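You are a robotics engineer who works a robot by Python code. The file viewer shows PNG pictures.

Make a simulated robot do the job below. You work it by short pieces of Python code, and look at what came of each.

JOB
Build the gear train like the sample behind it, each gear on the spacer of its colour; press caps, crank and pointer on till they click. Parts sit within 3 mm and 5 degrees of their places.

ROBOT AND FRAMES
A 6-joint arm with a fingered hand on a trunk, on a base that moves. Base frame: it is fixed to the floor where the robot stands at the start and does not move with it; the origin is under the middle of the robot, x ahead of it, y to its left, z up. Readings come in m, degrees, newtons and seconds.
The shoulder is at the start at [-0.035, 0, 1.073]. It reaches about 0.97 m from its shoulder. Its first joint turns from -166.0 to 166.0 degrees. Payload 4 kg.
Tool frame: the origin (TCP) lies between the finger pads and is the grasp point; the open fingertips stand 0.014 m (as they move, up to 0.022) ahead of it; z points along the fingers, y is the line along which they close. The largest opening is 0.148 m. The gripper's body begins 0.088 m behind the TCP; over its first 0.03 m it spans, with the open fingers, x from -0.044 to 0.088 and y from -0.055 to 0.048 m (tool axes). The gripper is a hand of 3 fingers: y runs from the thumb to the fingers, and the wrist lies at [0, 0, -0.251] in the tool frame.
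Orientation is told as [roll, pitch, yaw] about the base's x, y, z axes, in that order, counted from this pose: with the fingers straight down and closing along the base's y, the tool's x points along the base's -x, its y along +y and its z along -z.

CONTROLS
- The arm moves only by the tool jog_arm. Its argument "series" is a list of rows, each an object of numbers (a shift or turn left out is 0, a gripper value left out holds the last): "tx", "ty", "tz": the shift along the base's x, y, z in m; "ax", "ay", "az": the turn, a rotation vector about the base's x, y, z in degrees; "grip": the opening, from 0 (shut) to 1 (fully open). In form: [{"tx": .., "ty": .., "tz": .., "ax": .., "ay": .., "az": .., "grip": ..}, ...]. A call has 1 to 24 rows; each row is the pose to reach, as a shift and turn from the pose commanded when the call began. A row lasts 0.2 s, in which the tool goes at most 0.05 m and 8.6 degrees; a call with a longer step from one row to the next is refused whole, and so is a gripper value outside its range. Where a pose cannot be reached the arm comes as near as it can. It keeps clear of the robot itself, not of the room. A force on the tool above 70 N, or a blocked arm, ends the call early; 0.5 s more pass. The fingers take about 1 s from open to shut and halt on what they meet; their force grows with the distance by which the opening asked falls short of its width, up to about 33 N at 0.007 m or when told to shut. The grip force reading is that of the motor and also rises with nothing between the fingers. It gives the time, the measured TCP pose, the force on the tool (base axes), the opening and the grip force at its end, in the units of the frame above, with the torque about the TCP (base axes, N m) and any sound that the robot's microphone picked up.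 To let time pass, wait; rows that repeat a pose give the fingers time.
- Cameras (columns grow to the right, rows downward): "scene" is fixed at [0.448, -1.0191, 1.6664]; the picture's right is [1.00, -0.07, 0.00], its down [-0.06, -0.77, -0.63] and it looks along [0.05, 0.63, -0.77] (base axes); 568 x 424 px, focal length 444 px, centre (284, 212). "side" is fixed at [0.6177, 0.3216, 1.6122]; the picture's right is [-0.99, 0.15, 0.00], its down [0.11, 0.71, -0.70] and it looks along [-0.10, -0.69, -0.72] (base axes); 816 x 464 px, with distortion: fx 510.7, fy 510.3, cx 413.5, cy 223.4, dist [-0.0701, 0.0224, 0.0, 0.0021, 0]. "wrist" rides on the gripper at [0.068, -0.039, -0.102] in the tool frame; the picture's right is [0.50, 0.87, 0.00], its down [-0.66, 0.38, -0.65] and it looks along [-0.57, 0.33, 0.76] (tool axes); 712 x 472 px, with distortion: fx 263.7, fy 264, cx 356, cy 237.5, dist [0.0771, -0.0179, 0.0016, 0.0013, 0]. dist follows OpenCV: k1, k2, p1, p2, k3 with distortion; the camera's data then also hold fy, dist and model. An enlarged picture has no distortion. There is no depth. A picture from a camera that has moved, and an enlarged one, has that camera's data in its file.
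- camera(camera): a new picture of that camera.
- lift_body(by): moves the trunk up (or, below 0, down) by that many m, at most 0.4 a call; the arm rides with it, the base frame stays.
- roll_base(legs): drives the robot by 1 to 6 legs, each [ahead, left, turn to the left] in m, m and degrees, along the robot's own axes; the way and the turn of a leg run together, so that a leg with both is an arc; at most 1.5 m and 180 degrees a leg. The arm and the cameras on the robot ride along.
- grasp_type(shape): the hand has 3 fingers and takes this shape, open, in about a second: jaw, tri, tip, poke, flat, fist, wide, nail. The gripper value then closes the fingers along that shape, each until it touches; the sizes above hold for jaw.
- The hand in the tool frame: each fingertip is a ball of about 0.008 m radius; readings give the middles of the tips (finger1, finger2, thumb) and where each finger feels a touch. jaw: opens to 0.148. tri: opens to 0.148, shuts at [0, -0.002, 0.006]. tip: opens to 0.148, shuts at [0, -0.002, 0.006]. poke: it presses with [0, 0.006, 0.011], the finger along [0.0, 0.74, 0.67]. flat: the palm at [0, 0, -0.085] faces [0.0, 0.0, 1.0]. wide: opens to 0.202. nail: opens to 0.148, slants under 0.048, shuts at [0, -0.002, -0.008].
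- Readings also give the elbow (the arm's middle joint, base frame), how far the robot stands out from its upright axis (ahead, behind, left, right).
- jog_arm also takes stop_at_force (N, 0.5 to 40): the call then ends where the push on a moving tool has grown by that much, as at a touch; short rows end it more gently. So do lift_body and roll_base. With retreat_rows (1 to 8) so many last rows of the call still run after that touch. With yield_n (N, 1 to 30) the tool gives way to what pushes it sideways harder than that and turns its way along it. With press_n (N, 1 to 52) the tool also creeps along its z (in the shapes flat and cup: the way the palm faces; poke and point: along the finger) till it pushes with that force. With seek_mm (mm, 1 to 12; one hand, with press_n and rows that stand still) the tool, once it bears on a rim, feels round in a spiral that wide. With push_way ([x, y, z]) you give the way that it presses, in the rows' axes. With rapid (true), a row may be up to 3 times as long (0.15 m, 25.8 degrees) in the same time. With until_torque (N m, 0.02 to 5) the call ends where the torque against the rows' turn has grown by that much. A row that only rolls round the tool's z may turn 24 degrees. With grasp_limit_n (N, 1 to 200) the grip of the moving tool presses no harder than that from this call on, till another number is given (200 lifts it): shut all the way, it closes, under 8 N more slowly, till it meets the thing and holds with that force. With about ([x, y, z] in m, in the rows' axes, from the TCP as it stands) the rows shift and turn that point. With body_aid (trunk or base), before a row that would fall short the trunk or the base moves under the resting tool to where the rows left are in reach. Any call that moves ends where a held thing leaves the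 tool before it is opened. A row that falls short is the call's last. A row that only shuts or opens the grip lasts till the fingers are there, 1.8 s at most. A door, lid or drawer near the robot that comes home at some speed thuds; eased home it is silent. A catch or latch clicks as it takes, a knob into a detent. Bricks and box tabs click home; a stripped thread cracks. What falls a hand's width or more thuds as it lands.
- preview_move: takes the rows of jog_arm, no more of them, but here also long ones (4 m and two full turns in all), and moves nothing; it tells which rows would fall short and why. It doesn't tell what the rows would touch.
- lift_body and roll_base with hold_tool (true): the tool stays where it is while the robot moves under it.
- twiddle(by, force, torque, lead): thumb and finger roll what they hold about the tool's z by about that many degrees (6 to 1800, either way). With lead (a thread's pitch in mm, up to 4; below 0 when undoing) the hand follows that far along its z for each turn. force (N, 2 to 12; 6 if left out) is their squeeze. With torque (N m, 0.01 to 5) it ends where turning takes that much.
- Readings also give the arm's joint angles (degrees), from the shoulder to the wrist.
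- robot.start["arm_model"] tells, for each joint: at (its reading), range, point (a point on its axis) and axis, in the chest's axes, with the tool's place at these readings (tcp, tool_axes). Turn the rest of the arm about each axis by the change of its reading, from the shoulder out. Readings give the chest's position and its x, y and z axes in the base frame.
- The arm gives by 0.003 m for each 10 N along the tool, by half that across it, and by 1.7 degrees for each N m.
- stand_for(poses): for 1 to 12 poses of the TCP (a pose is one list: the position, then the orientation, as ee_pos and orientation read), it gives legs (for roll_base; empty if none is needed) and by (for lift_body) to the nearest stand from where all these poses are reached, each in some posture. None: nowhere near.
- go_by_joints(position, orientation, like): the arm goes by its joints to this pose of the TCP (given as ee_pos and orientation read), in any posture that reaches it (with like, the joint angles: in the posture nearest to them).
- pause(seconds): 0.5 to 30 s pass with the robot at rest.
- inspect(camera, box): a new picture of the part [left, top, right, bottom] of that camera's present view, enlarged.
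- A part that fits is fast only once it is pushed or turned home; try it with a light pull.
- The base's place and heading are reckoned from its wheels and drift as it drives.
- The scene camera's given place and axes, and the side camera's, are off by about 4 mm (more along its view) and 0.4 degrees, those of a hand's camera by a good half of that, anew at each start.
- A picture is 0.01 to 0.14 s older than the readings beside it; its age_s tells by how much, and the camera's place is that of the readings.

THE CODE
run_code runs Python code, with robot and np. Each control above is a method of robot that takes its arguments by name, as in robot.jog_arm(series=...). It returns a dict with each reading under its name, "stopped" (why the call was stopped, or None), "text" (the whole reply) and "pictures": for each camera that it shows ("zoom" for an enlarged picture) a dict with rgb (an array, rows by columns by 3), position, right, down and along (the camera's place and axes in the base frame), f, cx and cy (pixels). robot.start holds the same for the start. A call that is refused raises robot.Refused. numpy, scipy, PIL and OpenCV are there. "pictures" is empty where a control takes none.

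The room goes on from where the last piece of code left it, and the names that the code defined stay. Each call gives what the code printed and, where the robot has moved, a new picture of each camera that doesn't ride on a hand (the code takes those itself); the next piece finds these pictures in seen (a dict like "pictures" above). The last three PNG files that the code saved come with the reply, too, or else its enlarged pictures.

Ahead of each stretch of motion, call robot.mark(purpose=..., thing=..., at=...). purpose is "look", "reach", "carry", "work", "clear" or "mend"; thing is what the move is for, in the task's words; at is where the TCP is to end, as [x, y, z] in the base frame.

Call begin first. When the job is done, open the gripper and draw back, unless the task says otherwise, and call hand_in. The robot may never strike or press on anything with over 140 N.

Request:
begin()

```text
The code runs in /workdir/runs/start0.
clock: 0.0
ee_pos: [0.2751, -0.2102, 1.0876]
orientation: [0.0, -0.1, 0.0]
contact_force: [-0.5, 0.5, -0.2]
torque: [0.01, -0.01, 0.05]
width: 0.1479
gripper_force: 0.1
shape: jaw
fingertips: [[0.0713, 0.0409, 0.0063], [-0.0701, 0.0411, 0.0065], [0.0, -0.0812, 0.0059]]
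joint angles: [39.0, -7.0, 0.0, 113.6, 6.7, 65.9, -131.3]
elbow: [0.0232, 0.0047, 1.444]
trunk travel left (down, up): [-0.225, 0.092]
robot x, y, heading: [0.0025, 0.0008, 0.1]
stands out: [0.357, 0.302, 0.36, 0.301]
chest position: [-0.064, -0.001, 1.077]
chest axes: [[0.9857, 0.0, -0.1686], [0.0, 1.0, 0.0], [0.1686, 0.0, 0.9857]]
at 0 s; pictures: scene, side
```

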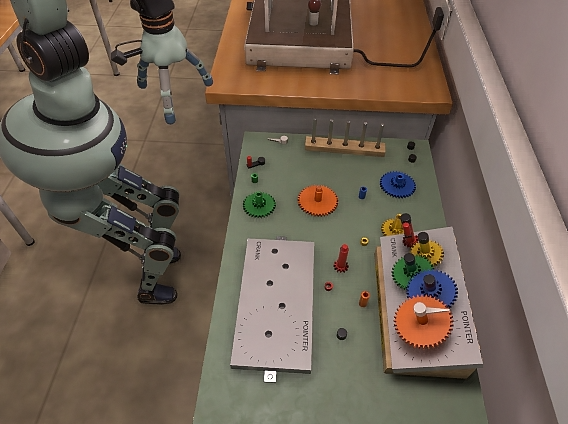

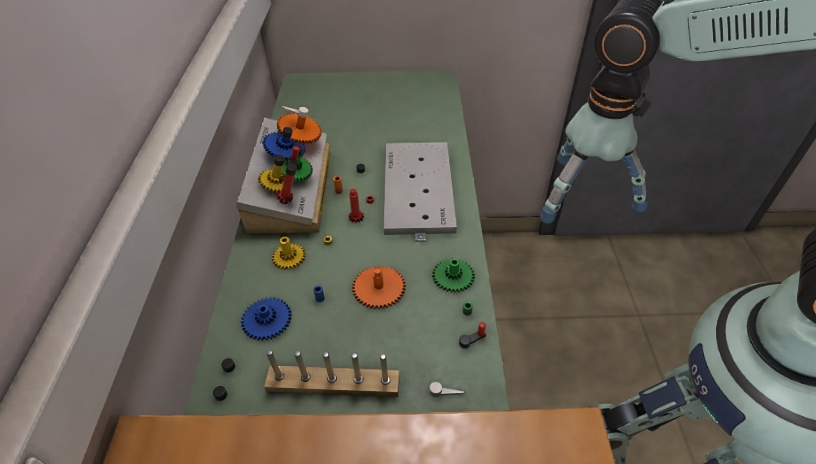

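```python
import json
from PIL import Image
print({k:v for k,v in robot.start.items() if k not in ('pictures',)})
def save(p,name):
    Image.fromarray(p['rgb']).save(name)
Z={}
def zoom(cam,box,name):
    r=robot.inspect(camera=cam,box=box)
    p=r['pictures']['zoom']
    Z[name]=p
    save(p,name+'.png')
    print(name,p['rgb'].shape,{k:v for k,v in p.items() if k!='rgb'})
    return p
zoom('scene',[370,205,490,385],'sc_sample')
zoom('side',[230,95,350,245],'sd_sample')
zoom('scene',[220,110,440,240],'sc_parts')
```

```text
{'stopped': None, 'text': 'clock: 0.0\nee_pos: [0.2751, -0.2102, 1.0876]\norientation: [0.0, -0.1, 0.0]\ncontact_force: [-0.5, 0.5, -0.2]\ntorque: [0.01, -0.01, 0.05]\nwidth: 0.1479\ngripper_force: 0.1\nshape: jaw\nfingertips: [[0.0713, 0.0409, 0.0063], [-0.0701, 0.0411, 0.0065], [0.0, -0.0812, 0.0059]]\njoint angles: [39.0, -7.0, 0.0, 113.6, 6.7, 65.9, -131.3]\nelbow: [0.0232, 0.0047, 1.444]\ntrunk travel left (down, up): [-0.225, 0.092]\nrobot x, y, heading: [0.0025, 0.0008, 0.1]\nstands out: [0.357, 0.302, 0.36, 0.301]\nchest position: [-0.064, -0.001, 1.077]\nchest axes: [[0.9857, 0.0, -0.1686], [0.0, 1.0, 0.0], [0.1686, 0.0, 0.9857]]', 'clock': 0.0, 'ee_pos': [0.2751, -0.2102, 1.0876], 'orientation': [0.0, -0.1, 0.0], 'contact_force': [-0.5, 0.5, -0.2], 'torque': [0.01, -0.01, 0.05], 'width': 0.1479, 'gripper_force': 0.1, 'shape': 'jaw', 'fingertips': [[0.0713, 0.0409, 0.0063], [-0.0701, 0.0411, 0.0065], [0.0, -0.0812, 0.0059]], 'joint angles': [39.0, -7.0, 0.0, 113.6, 6.7, 65.9, -131.3], 'elbow': [0.0232, 0.0047, 1.444], 'trunk travel left (down, up)': [-0.225, 0.092], 'robot x, y, heading': [0.0025, 0.0008, 0.1], 'stands out': [0.357, 0.302, 0.36, 0.301], 'chest position': [-0.064, -0.001, 1.077], 'chest axes': [[0.9857, 0.0, -0.1686], [0.0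, 1.0, 0.0], [0.1686, 0.0, 0.9857]], 'arm_model': {'at': [38.95, -6.97, 0.0, 113.62, 6.68, 65.9, -131.29], 'range': [[-164.0, 164.0], [-84.0, 118.0], [0.0, 0.0], [2.0, 147.0], [-164.0, 164.0], [-115.0, 115.0], [-172.0, 172.0]], 'point': [[0.03, 0.0, -0.1675], [0.03, 0.0, 0.0], [0.0194, 0.0086, 0.1115], [0.024, 0.0048, 0.3762], [0.1149, -0.0686, 0.381], [0.29, -0.2102, 0.3136], [0.3018, -0.2102, 0.2446]], 'axis': [[0.0, 0.0, -1.0], [0.6287, 0.7777, 0.0], [0.0, 0.0, 0.0], [0.6287, 0.7777, 0.0], [0.7451, -0.6023, -0.2866], [0.6503, 0.7514, 0.1114], [0.1689, 0.0, -0.9856]], 'slides': [False, False, False, False, False, False, False], 'tcp': [0.3323, -0.2102, 0.0665], 'tool_axes': [[-0.9856, 0.0, -0.1689], [0.0, 1.0, 0.0], [0.1689, 0.0, -0.9856]]}}
sc_sample (424, 568, 3) {'position': array([ 0.448 , -1.0191,  1.6664]), 'right': array([ 0.9973, -0.0735,  0.    ]), 'down': array([-0.0569, -0.7719, -0.6332]), 'along': array([ 0.0465,  0.6315, -0.774 ]), 'f': 1044.7, 'cx': -59.9, 'cy': 16.5, 'age_s': 0.092}
sd_sample (459, 816, 3) {'position': array([0.6177, 0.3216, 1.6122]), 'right': array([-0.9889,  0.1489,  0.    ]), 'down': array([ 0.1069,  0.7096, -0.6964]), 'along': array([-0.1037, -0.6887, -0.7176]), 'f': 1540.2, 'cx': 785.1, 'cy': 393.1, 'age_s': 0.087}
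sc_parts (424, 568, 3) {'position': array([ 0.448 , -1.0191,  1.6664]), 'right': array([ 0.9973, -0.0735,  0.    ]), 'down': array([-0.0569, -0.7719, -0.6332]), 'along': array([ 0.0465,  0.6315, -0.774 ]), 'f': 1145.0, 'cx': 165.2, 'cy': 307.5, 'age_s': 0.092}
at 0 s; pictures: sc_sample.png, sd_sample.png, sc_parts.png
```

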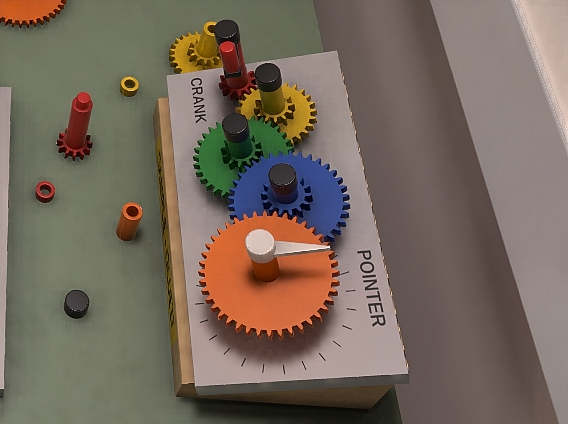

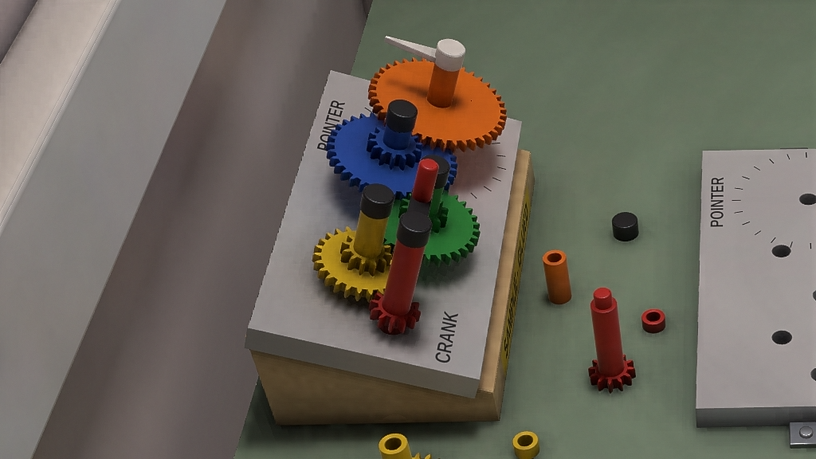

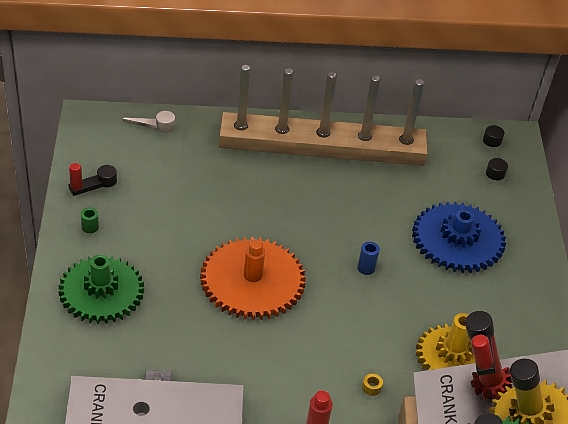

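```python
zoom('side',[370,130,470,250],'sd_plate')
zoom('side',[255,340,410,405],'sd_rack')
zoom('side',[400,245,510,405],'sd_near')
```

```text
sd_plate (459, 816, 3) {'position': array([0.6177, 0.3216, 1.6122]), 'right': array([-0.9889,  0.1489,  0.    ]), 'down': array([ 0.1069,  0.7096, -0.6964]), 'along': array([-0.1037, -0.6887, -0.7176]), 'f': 1946.8, 'cx': 383.3, 'cy': 357.4, 'age_s': 0.087}
sd_rack (459, 816, 3) {'position': array([0.6177, 0.3216, 1.6122]), 'right': array([-0.9889,  0.1489,  0.    ]), 'down': array([ 0.1069,  0.7096, -0.6964]), 'along': array([-0.1037, -0.6887, -0.7176]), 'f': 2640.8, 'cx': 834.3, 'cy': -551.1, 'age_s': 0.087}
sd_near (459, 816, 3) {'position': array([0.6177, 0.3216, 1.6122]), 'right': array([-0.9889,  0.1489,  0.    ]), 'down': array([ 0.1069,  0.7096, -0.6964]), 'along': array([-0.1037, -0.6887, -0.7176]), 'f': 1447.0, 'cx': 289.6, 'cy': -61.4, 'age_s': 0.087}
at 0 s; pictures: sd_plate.png, sd_rack.png, sd_near.png
```

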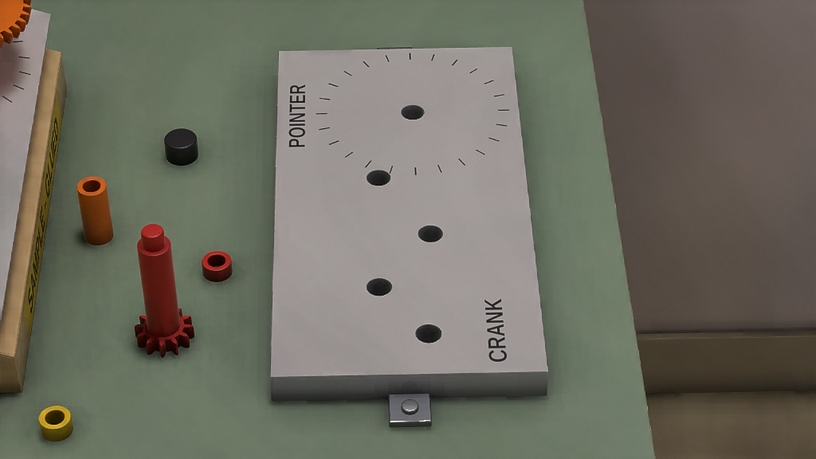

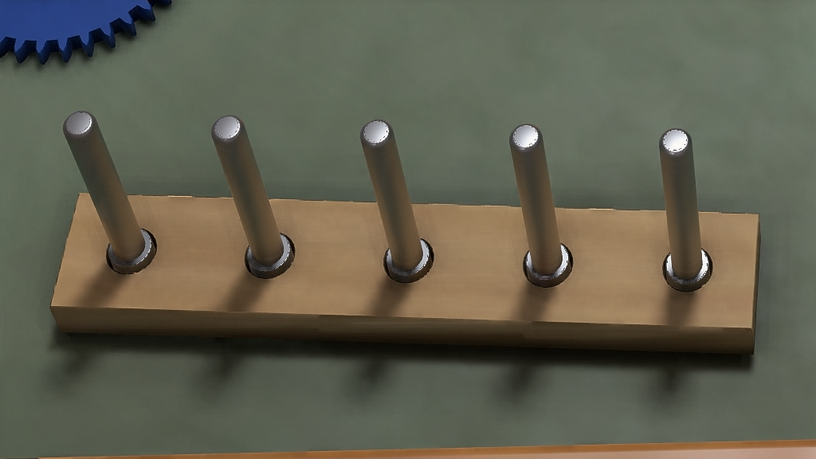

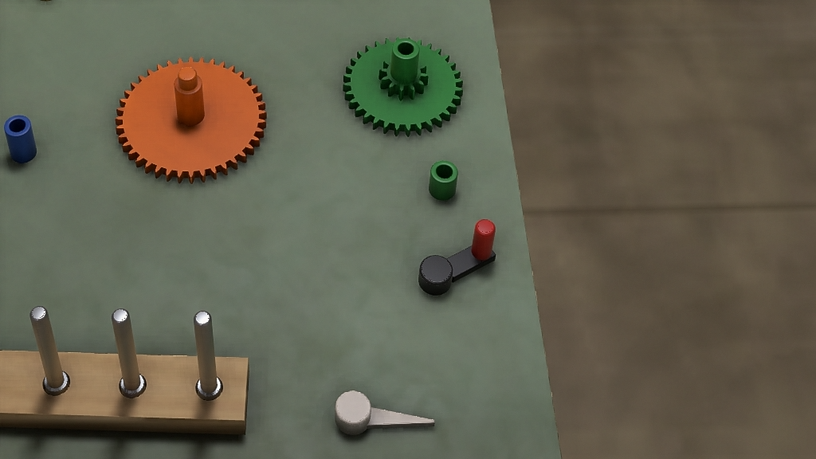

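```python
zoom('side',[300,150,400,250],'sd_mid')
zoom('side',[205,225,345,345],'sd_yb')
zoom('side',[250,140,330,215],'sd_s2')
```

```text
sd_mid (459, 816, 3) {'position': array([0.6177, 0.3216, 1.6122]), 'right': array([-0.9889,  0.1489,  0.    ]), 'down': array([ 0.1069,  0.7096, -0.6964]), 'along': array([-0.1037, -0.6887, -0.7176]), 'f': 2329.3, 'cx': 699.3, 'cy': 337.1, 'age_s': 0.087}
sd_yb (459, 816, 3) {'position': array([0.6177, 0.3216, 1.6122]), 'right': array([-0.9889,  0.1489,  0.    ]), 'down': array([ 0.1069,  0.7096, -0.6964]), 'along': array([-0.1037, -0.6887, -0.7176]), 'f': 1918.5, 'cx': 935.7, 'cy': -6.2, 'age_s': 0.087}
sd_s2 (459, 816, 3) {'position': array([0.6177, 0.3216, 1.6122]), 'right': array([-0.9889,  0.1489,  0.    ]), 'down': array([ 0.1069,  0.7096, -0.6964]), 'along': array([-0.1037, -0.6887, -0.7176]), 'f': 3089.4, 'cx': 1161.3, 'cy': 510.1, 'age_s': 0.087}
at 0 s; pictures: sd_mid.png, sd_yb.png, sd_s2.png
```

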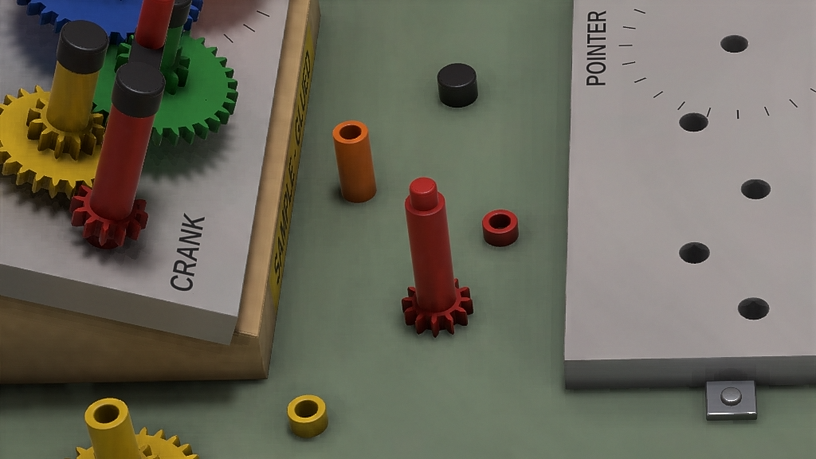

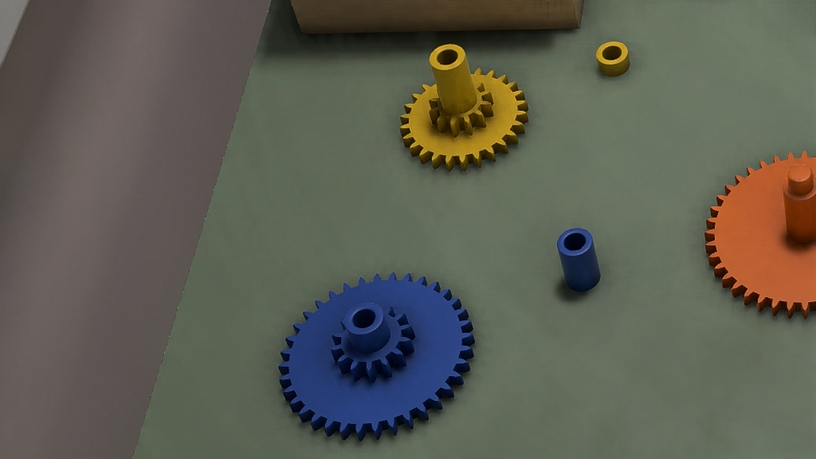

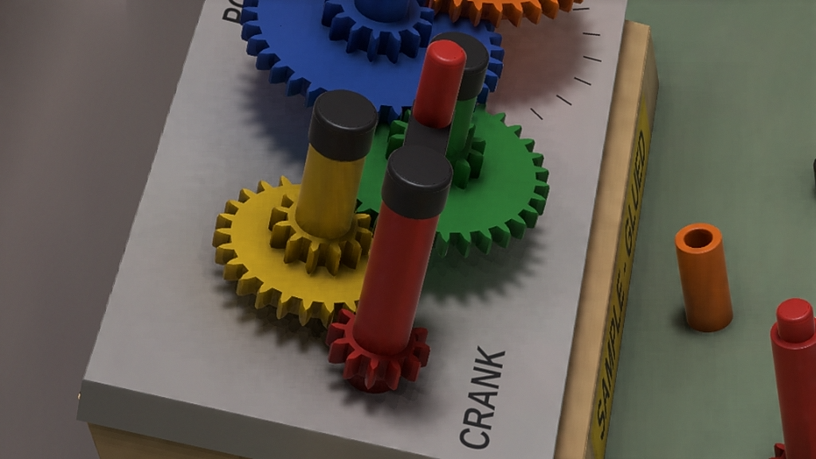

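```python
zoom('scene',[220,230,330,390],'sc_plate')
zoom('scene',[295,110,395,165],'sc_rack')
zoom('scene',[310,230,390,345],'sc_mid')
```

```text
sc_plate (424, 568, 3) {'position': array([ 0.448 , -1.0191,  1.6664]), 'right': array([ 0.9973, -0.0735,  0.    ]), 'down': array([-0.0569, -0.7719, -0.6332]), 'along': array([ 0.0465,  0.6315, -0.774 ]), 'f': 1175.2, 'cx': 307.9, 'cy': -47.7, 'age_s': 0.092}
sc_rack (424, 568, 3) {'position': array([ 0.448 , -1.0191,  1.6664]), 'right': array([ 0.9973, -0.0735,  0.    ]), 'down': array([-0.0569, -0.7719, -0.6332]), 'along': array([ 0.0465,  0.6315, -0.774 ]), 'f': 2519.0, 'cx': -62.5, 'cy': 635.2, 'age_s': 0.092}
sc_mid (424, 568, 3) {'position': array([ 0.448 , -1.0191,  1.6664]), 'right': array([ 0.9973, -0.0735,  0.    ]), 'down': array([-0.0569, -0.7719, -0.6332]), 'along': array([ 0.0465,  0.6315, -0.774 ]), 'f': 1635.1, 'cx': 40.7, 'cy': -66.4, 'age_s': 0.092}
at 0 s; pictures: sc_plate.png, sc_rack.png, sc_mid.png
```

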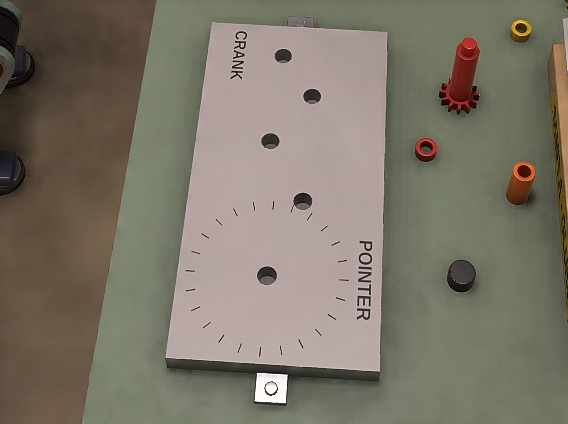

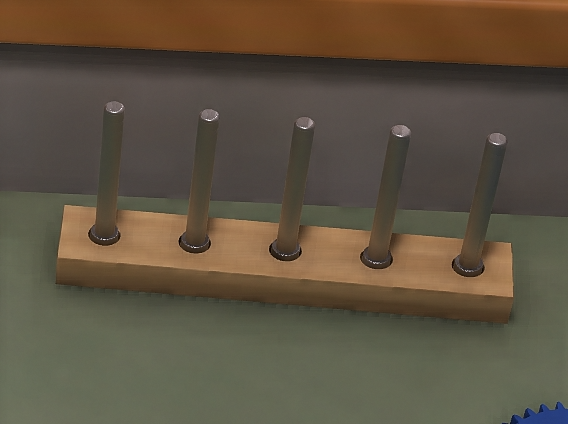

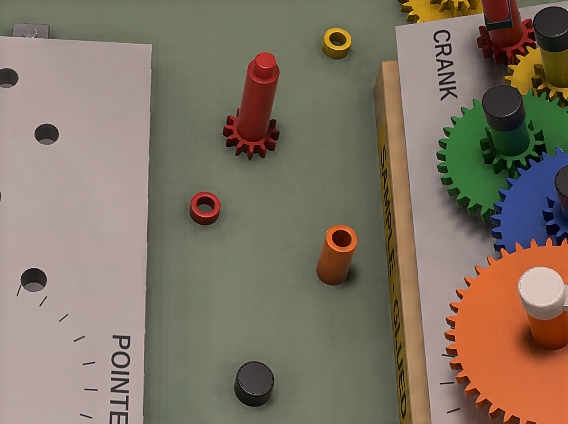

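```python
import cv2
np.set_printoptions(precision=4,suppress=True,linewidth=150)
def ray(p,u,v):
    d=p['along']+p['right']*(u-p['cx'])/p['f']+p['down']*(v-p['cy'])/p['f']
    return np.array(p['position']),d/np.linalg.norm(d)
def tri(*rs):
    A=np.zeros((3,3));b=np.zeros(3)
    for o,d in rs:
        M=np.eye(3)-np.outer(d,d);A+=M;b+=M@o
    x=np.linalg.solve(A,b)
    return x,[np.linalg.norm((np.eye(3)-np.outer(d,d))@(x-o)) for o,d in rs]
def onz(p,u,v,z):
    o,d=ray(p,u,v);return o+d*(z-o[2])/d[2]
def proj(p,X):
    q=np.array(X)-p['position'];w=q@p['along']
    return np.array([p['cx']+p['f']*(q@p['right'])/w,p['cy']+p['f']*(q@p['down'])/w])
pairs={
'h1':(('sc_plate',283,56),('sd_plate',428,333.5)),
'h2':(('sc_plate',312,96.5),('sd_plate',379,287)),
'h3':(('sc_plate',270,141.5),('sd_plate',430,233.5)),
'h4':(('sc_plate',302.5,201.5),('sd_plate',378,177.5)),
'h5':(('sc_plate',267,275.5),('sd_plate',412.5,112.5)),
'pc1':(('sc_plate',212,22),('sd_plate',547,372)),
'pc2':(('sc_plate',387.5,32),('sd_plate',271.5,376)),
'pc3':(('sc_plate',379.5,371),('sd_plate',279,51)),
'pc4':(('sc_plate',166,358),('sd_plate',512,47)),
'a1':(('sc_rack',114.5,106),('sd_rack',676,140)),
'a2':(('sc_rack',209.5,115),('sd_rack',526,136)),
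'a3':(('sc_rack',304.5,123),('sd_rack',376,132)),
'a4':(('sc_rack',400.5,131),('sd_rack',228,128)),
'a5':(('sc_rack',497,139),('sd_rack',79,123)),
'rk1':(('sc_rack',64,205),('sd_rack',752,328)),
'rk2':(('sc_rack',513,296),('sd_rack',79,193)),
'sp_r':(('sc_mid',205,203.5),('sd_mid',500,221)),
'sp_y':(('sc_mid',337,39),('sd_mid',307,408)),
'sp_o':(('sc_mid',341,238),('sd_mid',351,132)),
'g_r':(('sc_mid',266,60),('sd_mid',423,187)),
'cap1':(('sc_mid',254,377),('sd_mid',457,76)),
'sp_b':(('sc_parts',369.5,248),('sd_yb',575,241)),
'g_b':(('sc_parts',464,217),('sd_yb',364,317)),
'sp_g':(('sc_parts',89,214),('sd_near',444,171)),
'g_g':(('sc_parts',99.5,261.5),('sd_near',405,48)),
'g_o':(('sc_parts',256,244),('sd_near',188,73)),
'crank':(('sc_parts',107,172),('sd_near',435,268)),
'crankh':(('sc_parts',75,167),('sd_near',485,226)),
'ptr':(('sc_parts',165.5,117),('sd_near',352,405)),
'ptrtip':(('sc_parts',124,120),('sd_near',434,421)),
}
T={}
for k,(a,b) in pairs.items():
    x,e=tri(ray(Z[a[0]],*a[1:]),ray(Z[b[0]],*b[1:]));T[k]=x
    print(k,x,np.round(e,4))
```

```text
h1 [ 0.4723 -0.4476  0.826 ] [0.0038 0.0038]
h2 [ 0.4942 -0.49    0.8256] [0.0038 0.0038]
h3 [ 0.4569 -0.5309  0.8261] [0.004 0.004]
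h4 [ 0.4799 -0.5864  0.8259] [0.0043 0.0043]
h5 [ 0.4488 -0.646   0.8262] [0.0042 0.0042]
pc1 [ 0.4119 -0.4076  0.8266] [0.0035 0.0035]
pc2 [ 0.5647 -0.4282  0.8252] [0.0032 0.0032]
pc3 [ 0.5258 -0.7235  0.8256] [0.0046 0.0046]
pc4 [ 0.3728 -0.7037  0.8272] [0.0039 0.0039]
a1 [ 0.6028 -0.0811  0.9038] [0.0019 0.0019]
a2 [ 0.647  -0.0896  0.9028] [0.002 0.002]
a3 [ 0.6911 -0.0978  0.9023] [0.0022 0.0022]
a4 [ 0.7351 -0.1061  0.9017] [0.0021 0.0021]
a5 [ 0.7794 -0.1146  0.9014] [0.0022 0.0022]
rk1 [ 0.5846 -0.0578  0.8236] [0.0021 0.0021]
rk2 [ 0.7963 -0.1374  0.8218] [0.0023 0.0023]
sp_r [ 0.5852 -0.5379  0.8148] [0.0041 0.0041]
sp_y [ 0.6855 -0.4247  0.8145] [0.0036 0.0036]
sp_o [ 0.6542 -0.582   0.8443] [0.0042 0.0042]
g_r [ 0.6215 -0.4876  0.8876] [0.0035 0.0035]
cap1 [ 0.5972 -0.6496  0.8187] [0.0047 0.0047]
sp_b [ 0.7068 -0.2798  0.8346] [0.0034 0.0034]
g_b [ 0.8083 -0.247   0.8369] [0.0034 0.0034]
sp_g [ 0.4331 -0.2072  0.8272] [0.0028 0.0028]
g_g [ 0.442  -0.2939  0.8513] [0.0033 0.0033]
g_o [ 0.5915 -0.2882  0.8583] [0.0027 0.0027]
crank [ 0.4536 -0.1409  0.8208] [0.0026 0.0026]
crankh [ 0.4208 -0.1532  0.842 ] [0.0025 0.0025]
ptr [ 0.5214 -0.059   0.8212] [0.0024 0.0024]
ptrtip [ 0.4751 -0.0477  0.8099] [0.0017 0.0017]
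at 0 s; pictures: none, as the robot has not moved
```

```python
zoom('scene',[110,0,240,130],'sc_hand')
zoom('side',[520,60,680,230],'sd_hand')
r=robot.camera(camera='wrist');p=r['pictures']['wrist'];save(p,'wrist0.png');print({k:v for k,v in p.items() if k!='rgb'})
S=robot.start['pictures']
print({k:v for k,v in S['side'].items() if k!='rgb'})
def und(p,u,v):
    if 'dist' in p:
        K=np.array([[p['f'],0,p['cx']],[0,p.get('fy',p['f']),p['cy']],[0,0,1]])
        x,y=cv2.undistortPoints(np.array([[[u,v]]],float),K,np.array(p['dist'],float))[0,0]
    else: x,y=(u-p['cx'])/p['f'],(v-p['cy'])/p['f']
    return x,y
def ray(p,u,v):
    x,y=und(p,u,v)
    d=p['along']+p['right']*x+p['down']*y
    return np.array(p['position']),d/np.linalg.norm(d)
print('desk corner',tri(ray(S['scene'],206,95),ray(S['side'],600,408)))
print('desk corner',tri(ray(S['scene'],451,104),ray(S['side'],120,417)))
for uv in [(243,132),(431,139),(193,423),(488,423)]: print(onz(S['scene'],*uv,0.806))
for uv in [(457,71),(285,73),(508,410),(187,413)]: print(onz(S['side'],*uv,0.806))
print('cap2',tri(ray(Z['sc_parts'],494,132),ray(S['side'],220,391.5)))
print('cap3',tri(ray(Z['sc_parts'],497,165),ray(S['side'],228,363.5)))
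print('gy',onz(Z['sd_yb'],448,55,0.858))
```

```text
sc_hand (424, 568, 3) {'position': array([ 0.448 , -1.0191,  1.6664]), 'right': array([ 0.9973, -0.0735,  0.    ]), 'down': array([-0.0569, -0.7719, -0.6332]), 'along': array([ 0.0465,  0.6315, -0.774 ]), 'f': 1446.5, 'cx': 639.5, 'cy': 691.4, 'age_s': 0.092}
sd_hand (459, 816, 3) {'position': array([0.6177, 0.3216, 1.6122]), 'right': array([-0.9889,  0.1489,  0.    ]), 'down': array([ 0.1069,  0.7096, -0.6964]), 'along': array([-0.1037, -0.6887, -0.7176]), 'f': 1348.5, 'cx': -92.0, 'cy': 441.3, 'age_s': 0.087}
{'position': array([ 0.2062, -0.2498,  1.1888]), 'right': array([-0.5006,  0.8656, -0.0013]), 'down': array([0.6549, 0.3798, 0.6534]), 'along': array([ 0.566 ,  0.3263, -0.757 ]), 'f': 263.7, 'cx': 356.0, 'cy': 237.5, 'fy': 264.0, 'dist': array([ 0.0771, -0.0179,  0.0016,  0.0013,  0.    ]), 'model': 'radial', 'age_s': 0.036}
{'position': array([0.6177, 0.3216, 1.6122]), 'right': array([-0.9889,  0.1489,  0.    ]), 'down': array([ 0.1069,  0.7096, -0.6964]), 'along': array([-0.1037, -0.6887, -0.7176]), 'f': 510.7, 'cx': 413.5, 'cy': 223.4, 'fy': 510.3, 'dist': array([-0.0701,  0.0224,  0.    ,  0.0021,  0.    ]), 'model': 'radial', 'age_s': 0.087}
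desk corner (array([0.304 , 0.0496, 0.9018]), [np.float64(0.0005670440969095221), np.float64(0.0005670440969095021)])
desk corner (array([ 0.9925, -0.0365,  0.8989]), [np.float64(0.0038951863007915706), np.float64(0.003895186300791341)])
[ 0.4018 -0.0051  0.806 ]
[ 0.9444 -0.0759  0.806 ]
[ 0.2998 -0.7956  0.806 ]
[ 0.8306 -0.8347  0.806 ]
[ 0.2682 -1.0888  0.806 ]
[ 0.8017 -1.1615  0.806 ]
[ 0.412 -0.008  0.806]
[ 0.9352 -0.0774  0.806 ]
cap2 (array([ 0.8791, -0.1032,  0.816 ]), [np.float64(0.0017383556437276563), np.float64(0.0017383556437275808)])
cap3 (array([ 0.8698, -0.1544,  0.8158]), [np.float64(0.002368825781796728), np.float64(0.002368825781796661)])
gy [ 0.7717 -0.396   0.858 ]
at 0 s; pictures: sc_hand.png, sd_hand.png, wrist0.png
```

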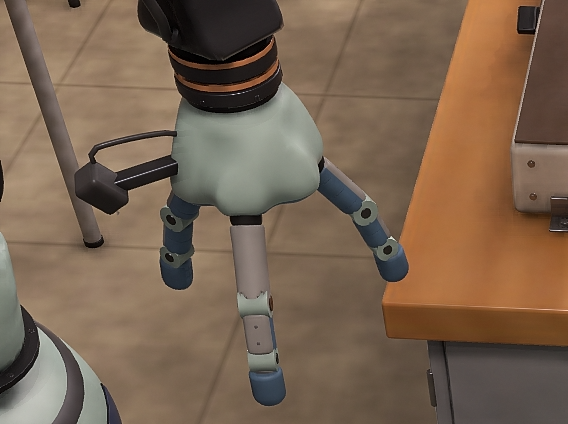

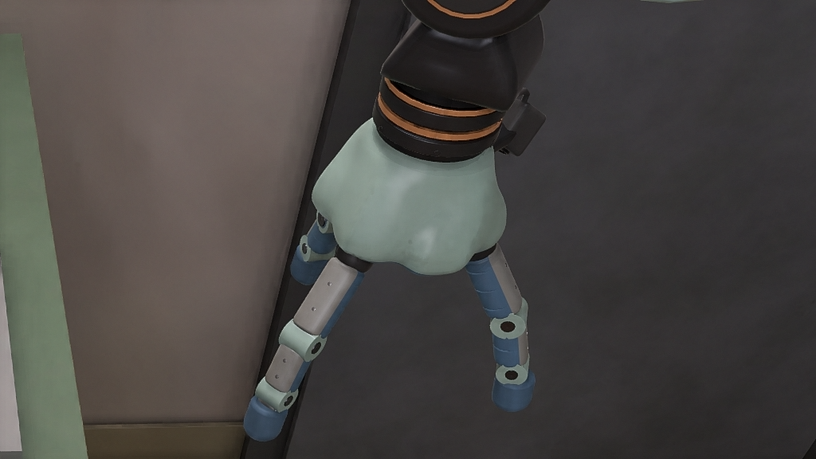

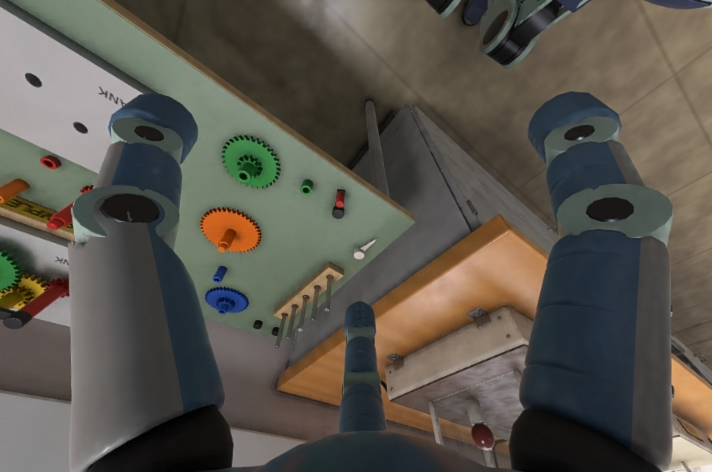

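```python
poses=[[0.879,-0.103,0.82],[0.879,-0.103,0.93],[0.597,-0.65,0.82],[0.449,-0.646,0.84],[0.449,-0.646,1.0],[0.52,-0.06,0.82],[0.44,-0.2,0.82],[0.44,-0.29,0.85],[0.78,-0.115,0.98],[0.77,-0.396,0.85],[0.654,-0.582,0.84],[0.81,-0.25,0.95]]
for yaw in (0,25,-35):
    r=robot.stand_for(poses=[p+[0,0,yaw] for p in poses]);print(yaw,r['text'])
zoom('scene',[0,80,240,330],'sc_body')
zoom('side',[500,220,816,464],'sd_body')
```

```text
0 legs: None
by: None
25 legs: None
by: None
-35 legs: None
by: None
sc_body (424, 568, 3) {'position': array([ 0.448 , -1.0191,  1.6664]), 'right': array([ 0.9973, -0.0735,  0.    ]), 'down': array([-0.0569, -0.7719, -0.6332]), 'along': array([ 0.0465,  0.6315, -0.774 ]), 'f': 752.2, 'cx': 481.7, 'cy': 223.9, 'age_s': 0.092}
sd_body (459, 816, 3) {'position': array([0.6177, 0.3216, 1.6122]), 'right': array([-0.9889,  0.1489,  0.    ]), 'down': array([ 0.1069,  0.7096, -0.6964]), 'along': array([-0.1037, -0.6887, -0.7176]), 'f': 919.7, 'cx': -5.2, 'cy': 6.4, 'age_s': 0.087}
at 0 s; pictures: scene, side, sc_body.png, sd_body.png
```

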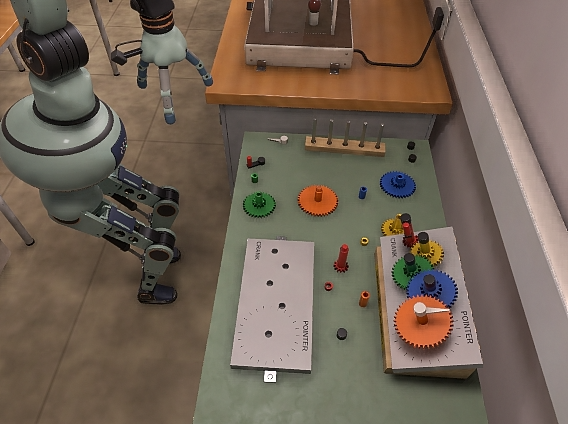

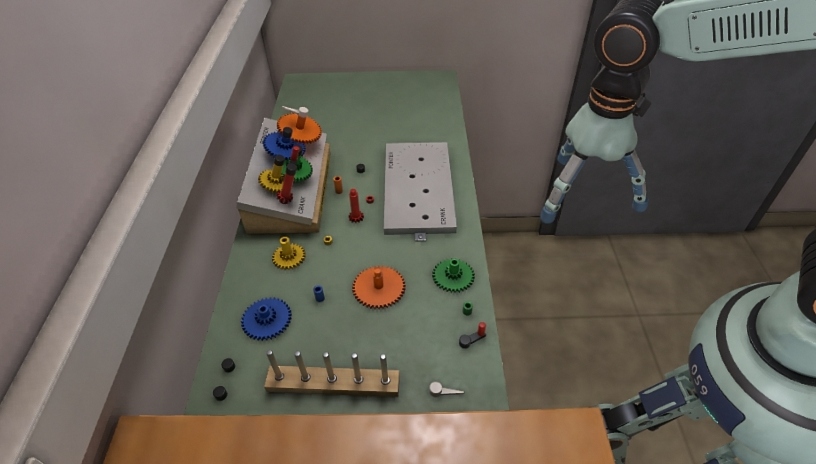

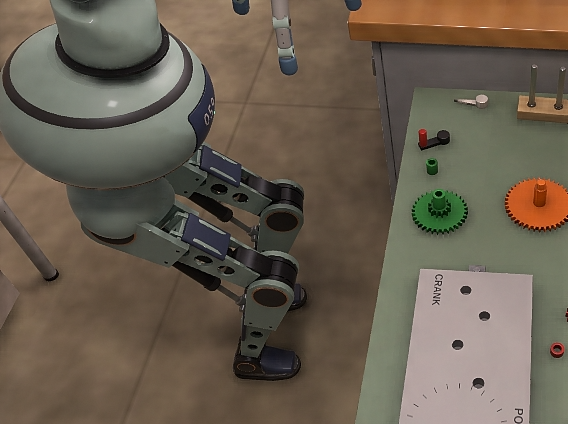

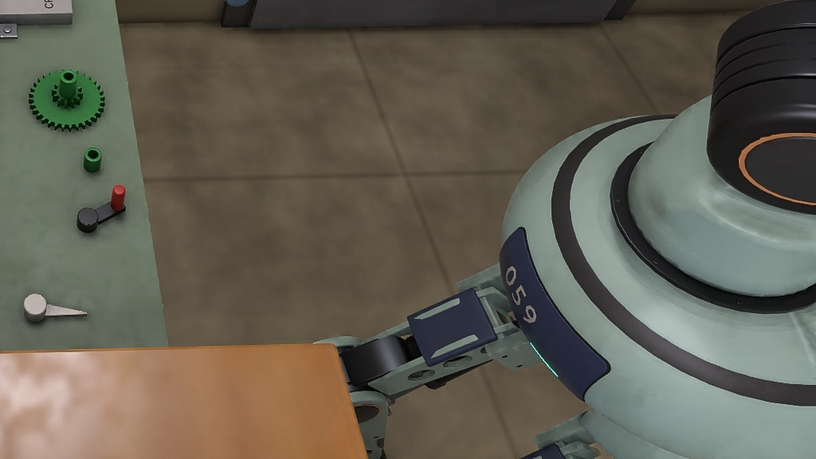

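```python
print('plate',tri(ray(Z['sc_body'],203,108),ray(Z['sd_body'],535,305)))
for z in (0.7,0.75,0.8,0.85): print(z,onz(Z['sc_body'],214,90,z),onz(Z['sd_body'],500,250,z))
print('knee L',tri(ray(Z['sc_body'],285,195),ray(Z['sd_body'],350,360)))
print('foot',onz(Z['sc_body'],300,365,0.02))
for i,p in enumerate(poses):
    r=robot.stand_for(poses=[p+[0,0,25]]);print(p,r['legs'],r['by'])
r=robot.stand_for(poses=[poses[i]+[0,0,25] for i in (2,3,4,5,6,7,8,9,10,11)]);print(r['text'])
```

```text
plate (array([ 0.0413, -0.005 ,  0.7819]), [np.float64(0.003865265249872296), np.float64(0.0038652652498722666)])
0.7 [0.0121 0.1428 0.7   ] [-0.0079 -0.1021  0.7   ]
0.75 [0.0346 0.0827 0.75  ] [ 0.0264 -0.0788  0.75  ]
0.8 [0.0572 0.0226 0.8   ] [ 0.0607 -0.0556  0.8   ]
0.85 [ 0.0797 -0.0375  0.85  ] [ 0.095  -0.0324  0.85  ]
knee L (array([ 0.1513, -0.0488,  0.594 ]), [np.float64(0.006515093192024158), np.float64(0.006515093192024171)])
foot [ 0.0698 -0.0888  0.02  ]
[0.879, -0.103, 0.82] [[0.3, -0.375, 0.0]] -0.1
[0.879, -0.103, 0.93] None None
[0.597, -0.65, 0.82] [[0.225, -0.3, 0.0]] 0.0
[0.449, -0.646, 0.84] [[0.075, -0.225, 0.0]] 0.0
[0.449, -0.646, 1.0] [[0.15, -0.225, 0.0]] 0.0
[0.52, -0.06, 0.82] [] 0.0
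[0.44, -0.2, 0.82] [] 0.0
[0.44, -0.29, 0.85] [] 0.0
[0.78, -0.115, 0.98] [[0.225, -0.3, 0.0]] 0.0
[0.77, -0.396, 0.85] [[0.225, -0.3, 0.0]] 0.0
[0.654, -0.582, 0.84] [[0.225, -0.3, 0.0]] 0.0
[0.81, -0.25, 0.95] [[0.3, -0.375, 0.0]] -0.1
legs: [[0.225, -0.45, 0.0], [0.0, 0.0, -30.0]]
by: 0.0
at 0 s; pictures: scene, side
```

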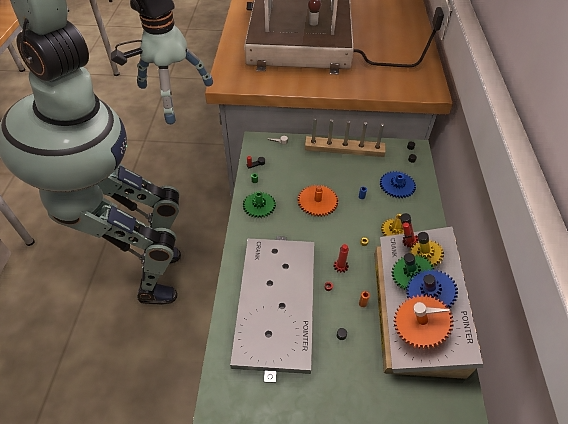

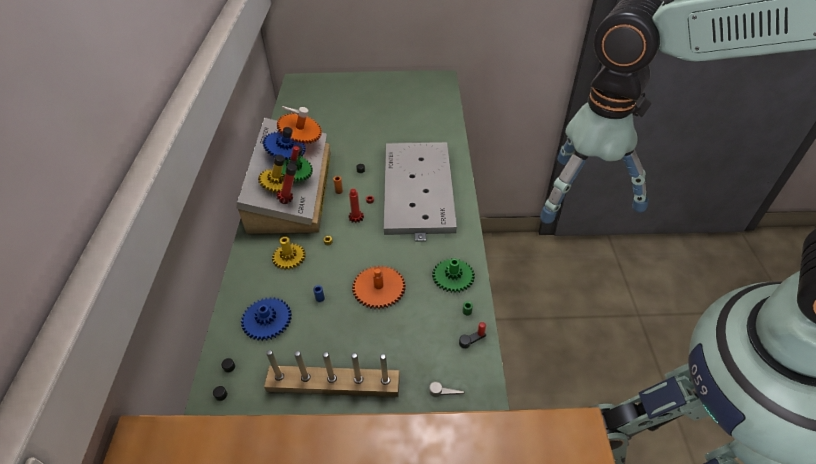

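```python
from scipy.spatial.transform import Rotation as Rot
from scipy.optimize import least_squares
AM=robot.start['arm_model']
R0=np.array([[-1,0,0],[0,1,0],[0,0,-1.]])
def Rof(o): return Rot.from_euler('xyz',o,degrees=True).as_matrix()@R0
def fk(q,cp,ca):
    p=np.array(AM['tcp']);R=np.array(AM['tool_axes']).T
    for i in range(6,-1,-1):
        if i==2: continue
        a=np.array(AM['axis'][i]);a=a/np.linalg.norm(a);c=np.array(AM['point'][i])
        Q=Rot.from_rotvec(a*np.radians(q[i]-AM['at'][i])).as_matrix()
        p=c+Q@(p-c);R=Q@R
    C=np.array(ca).T
    return np.array(cp)+C@p,C@R
st=robot.start
print(fk(st['joint angles'],st['chest position'],st['chest axes']))
idx=[0,1,3,4,5,6]
lo=np.array([AM['range'][i][0] for i in idx]);hi=np.array([AM['range'][i][1] for i in idx])
def ik(p,R,cp,ca,q0):
    def f(x):
        q=np.zeros(7);q[idx]=x
        pp,RR=fk(q,cp,ca)
        return np.r_[pp-p,0.2*Rot.from_matrix(RR@R.T).as_rotvec()]
    s=least_squares(f,np.clip(np.array(q0)[idx],lo+.1,hi-.1),bounds=(lo,hi))
    q=np.zeros(7);q[idx]=s.x
    return q,np.linalg.norm(s.fun)
def chest(b):
    Q=Rot.from_euler('z',b[2],degrees=True).as_matrix()
    return np.array([b[0],b[1],0])+Q@np.array(st['chest position']),(Q@np.array(st['chest axes']).T).T
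for b in [(0.25,-0.3,0),(0.26,-0.28,-7),(0.24,-0.25,-7)]:
    print(b)
    cp,ca=chest(b)
    for p in poses+[[0.44,-0.29,0.97],[0.472,-0.448,1.0],[0.433,-0.207,0.82]]:
        q,e=ik(np.array(p),Rof([0,0,25]),cp,ca,[0,30,0,80,0,60,-100])
        print(p,np.round(q,0),round(e,4))
```

```text
(array([ 0.2747, -0.2114,  1.0869]), array([[-1.    ,  0.0007,  0.0012],
       [ 0.0007,  1.    , -0.0004],
       [-0.0012, -0.0004, -1.    ]]))
(0.25, -0.3, 0)
[0.879, -0.103, 0.82] [-17.  59.   0.  46.  -3.  66. -97.] 0.0
[0.879, -0.103, 0.93] [-17.  52.   0.  41.  -3.  78. -97.] 0.0
[0.597, -0.65, 0.82] [  43.   35.    0.  101.   11.   37. -166.] 0.0
[0.449, -0.646, 0.84] [  53.   24.    0.  121.    7.   29. -172.] 0.0177
[0.449, -0.646, 1.0] [  57.    7.    0.  114.    5.   53. -172.] 0.017
[0.52, -0.06, 0.82] [-39.  23.   0. 127. -16.  23. -62.] 0.0
[0.44, -0.2, 0.82] [-25.  14.   0. 147. -15.  15. -76.] 0.0204
[0.44, -0.29, 0.85] [  -3.    7.    0.  147.   -1.   24. -111.] 0.0329
[0.78, -0.115, 0.98] [-19.  30.   0.  76.  -4.  65. -94.] 0.0
[0.77, -0.396, 0.85] [  10.   35.    0.   90.    2.   46. -126.] 0.0
[0.654, -0.582, 0.84] [  33.   32.    0.  100.    8.   40. -154.] 0.0
[0.81, -0.25, 0.95] [  -5.   31.    0.   77.   -1.   62. -109.] 0.0
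[0.44, -0.29, 0.97] [  -3.  -20.    0.  147.   -1.   45. -111.] 0.0064
[0.472, -0.448, 1.0] [  33.  -13.    0.  135.    7.   49. -153.] 0.0
[0.433, -0.207, 0.82] [-24.  14.   0. 147. -14.  17. -78.] 0.0261
(0.26, -0.28, -7)
[0.879, -0.103, 0.82] [-22.  55.   0.  54.  -4.  62. -98.] 0.0
[0.879, -0.103, 0.93] [-23.  48.   0.  50.  -4.  73. -98.] 0.0
[0.597, -0.65, 0.82] [  39.   35.    0.   99.   10.   38. -168.] 0.0
[0.449, -0.646, 0.84] [  49.   25.    0.  119.    4.   30. -172.] 0.0202
[0.449, -0.646, 1.0] [  52.    8.    0.  112.    4.   54. -172.] 0.0215
[0.52, -0.06, 0.82] [-44.  21.   0. 132. -19.  21. -61.] 0.0
[0.44, -0.2, 0.82] [-27.  14.   0. 147. -14.  18. -81.] 0.0319
[0.44, -0.29, 0.85] [  -4.    7.    0.  147.   -1.   25. -117.] 0.0392
[0.78, -0.115, 0.98] [-25.  27.   0.  81.  -5.  63. -96.] 0.0
[0.77, -0.396, 0.85] [   5.   34.    0.   91.    1.   45. -128.] 0.0
[0.654, -0.582, 0.84] [  29.   32.    0.   99.    7.   40. -156.] 0.0
[0.81, -0.25, 0.95] [ -10.   30.    0.   80.   -2.   60. -111.] 0.0
[0.44, -0.29, 0.97] [  -4.  -21.    0.  147.   -1.   47. -117.] 0.0123
[0.472, -0.448, 1.0] [  31.  -12.    0.  135.    7.   49. -157.] 0.0
[0.433, -0.207, 0.82] [-26.  14.   0. 147. -13.  19. -83.] 0.0375
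(0.24, -0.25, -7)
[0.879, -0.103, 0.82] [ -19.   58.    0.   48.   -4.   65. -101.] 0.0
[0.879, -0.103, 0.93] [ -20.   51.    0.   43.   -3.   76. -102.] 0.0
[0.597, -0.65, 0.82] [  39.   39.    0.   90.    9.   43. -167.] 0.0
[0.449, -0.646, 0.84] [  49.   29.    0.  111.    4.   34. -172.] 0.0196
[0.449, -0.646, 1.0] [  52.   13.    0.  105.    4.   56. -172.] 0.0208
[0.52, -0.06, 0.82] [-38.  21.   0. 132. -17.  21. -68.] 0.0
[0.44, -0.2, 0.82] [-19.  13.   0. 147. -11.  16. -93.] 0.0249
[0.44, -0.29, 0.85] [   4.    6.    0.  147.    2.   22. -127.] 0.0244
[0.78, -0.115, 0.98] [-21.  29.   0.  77.  -4.  65. -99.] 0.0
[0.77, -0.396, 0.85] [   8.   37.    0.   84.    2.   49. -131.] 0.0
[0.654, -0.582, 0.84] [  30.   36.    0.   91.    7.   45. -157.] 0.0
[0.81, -0.25, 0.95] [  -7.   32.    0.   75.   -1.   63. -114.] 0.0
[0.44, -0.29, 0.97] [   4.  -19.    0.  147.    1.   43. -127.] 0.0
[0.472, -0.448, 1.0] [  33.   -7.    0.  129.    7.   50. -159.] 0.0
[0.433, -0.207, 0.82] [-17.  14.   0. 147. -10.  17. -96.] 0.03
at 0 s; pictures: none, as the robot has not moved
```

```python
cur=np.array(st['ee_pos'])
def prev(p,yaw=0):
    d=np.array(p)-cur
    r=robot.preview_move(series=[dict(tx=d[0],ty=d[1],tz=d[2],az=yaw)])
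    return r['text']
for x in (0.62,0.66,0.68,0.70):
    print(x,prev([x,0,0.82]))
for x in (0.28,0.26,0.24,0.22):
    print(x,prev([x,0,0.82]))
```

```text
0.62 every row is in reach
fingertips at the last pose, as now bent (base frame): [[0.548, 0.041, 0.814], [0.69, 0.041, 0.814], [0.619, -0.082, 0.814]]
0.66 every row is in reach
fingertips at the last pose, as now bent (base frame): [[0.588, 0.041, 0.814], [0.73, 0.041, 0.814], [0.659, -0.082, 0.814]]
0.68 every row is in reach
fingertips at the last pose, as now bent (base frame): [[0.608, 0.041, 0.814], [0.75, 0.041, 0.814], [0.679, -0.082, 0.814]]
0.7 would fall short: row 1 (row 1: the arm is stretched; short by 0.013 m and 0.0 degrees; the last pose is in reach with the trunk moved by 0.05 m; with body_aid the robot looks for a place from which the rows are in reach)
fingertips at the last pose, as now bent (base frame): [[0.628, 0.041, 0.814], [0.77, 0.041, 0.814], [0.699, -0.082, 0.814]]
0.28 every row is in reach
fingertips at the last pose, as now bent (base frame): [[0.208, 0.041, 0.814], [0.35, 0.041, 0.814], [0.279, -0.082, 0.814]]
0.26 every row is in reach
fingertips at the last pose, as now bent (base frame): [[0.188, 0.041, 0.814], [0.33, 0.041, 0.814], [0.259, -0.082, 0.814]]
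0.24 would fall short: row 1 (row 1: joint 3 at its end (1 is at the shoulder); short by 0.025 m and 0.0 degrees; the last pose is in reach with the trunk moved by -0.05 m; with body_aid the robot looks for a place from which the rows are in reach)
fingertips at the last pose, as now bent (base frame): [[0.168, 0.041, 0.814], [0.31, 0.041, 0.814], [0.239, -0.082, 0.814]]
0.22 would fall short: row 1 (row 1: joint 3 at its end (1 is at the shoulder); short by 0.081 m and 0.0 degrees; the last pose is in reach with the trunk moved by -0.15 m; with body_aid the robot looks for a place from which the rows are in reach)
fingertips at the last pose, as now bent (base frame): [[0.148, 0.041, 0.814], [0.29, 0.041, 0.814], [0.219, -0.082, 0.814]]
at 0 s; pictures: scene, side
```

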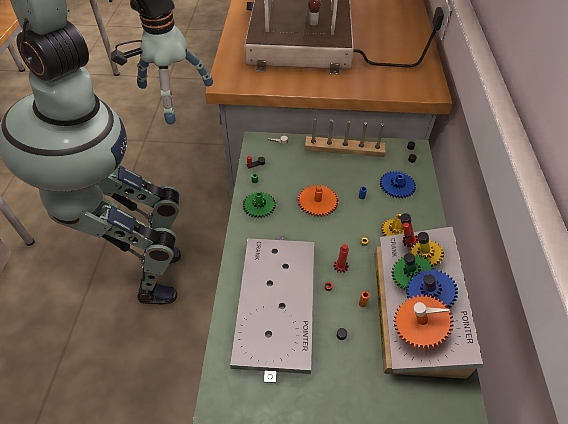

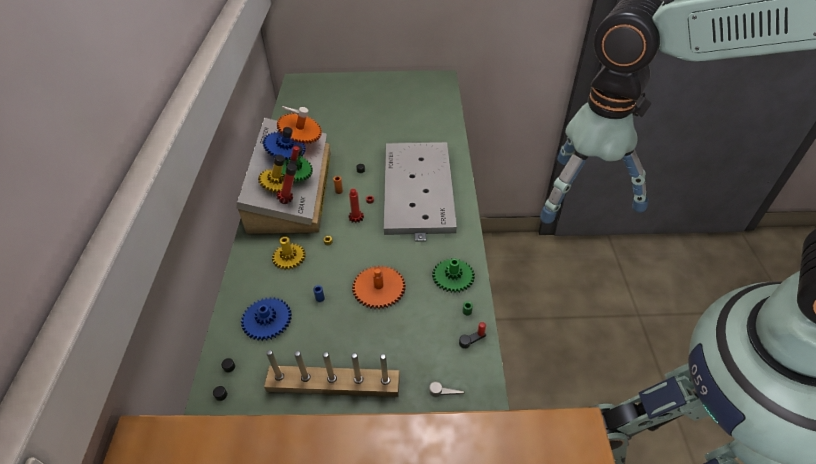

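```python
robot.mark(purpose="reach",thing="axles in the rack",at=[0.445,-0.50,1.088])
r=robot.roll_base(legs=[[0.17,-0.29,0]])
print(r['text'])
last=r
w=robot.camera(camera='wrist');save(w['pictures']['wrist'],'w1.png');print(w['text'])
```

```text
clock: 3.4
ee_pos: [0.4446, -0.4991, 1.0876]
orientation: [0.0, 0.0, -0.3]
contact_force: [0.7, 0.8, 0.0]
torque: [0.01, -0.05, 0.01]
width: 0.1479
gripper_force: 0.1
shape: jaw
fingertips: [[0.0713, 0.0409, 0.0063], [-0.0701, 0.0411, 0.0065], [0.0, -0.0812, 0.0059]]
joint angles: [38.9, -7.0, 0.0, 113.6, 6.7, 65.9, -131.3]
elbow: [0.198, -0.2849, 1.4431]
trunk travel left (down, up): [-0.225, 0.092]
robot x, y, heading: [0.1701, -0.286, -0.3]
stands out: [0.357, 0.302, 0.36, 0.301]
chest position: [0.1074, -0.2867, 1.0786]
chest axes: [[0.9856, -0.0053, -0.1688], [0.0054, 1.0, 0.0001], [0.1688, -0.001, 0.9856]]
taken
at 3 s; pictures: scene, side, w1.png
```

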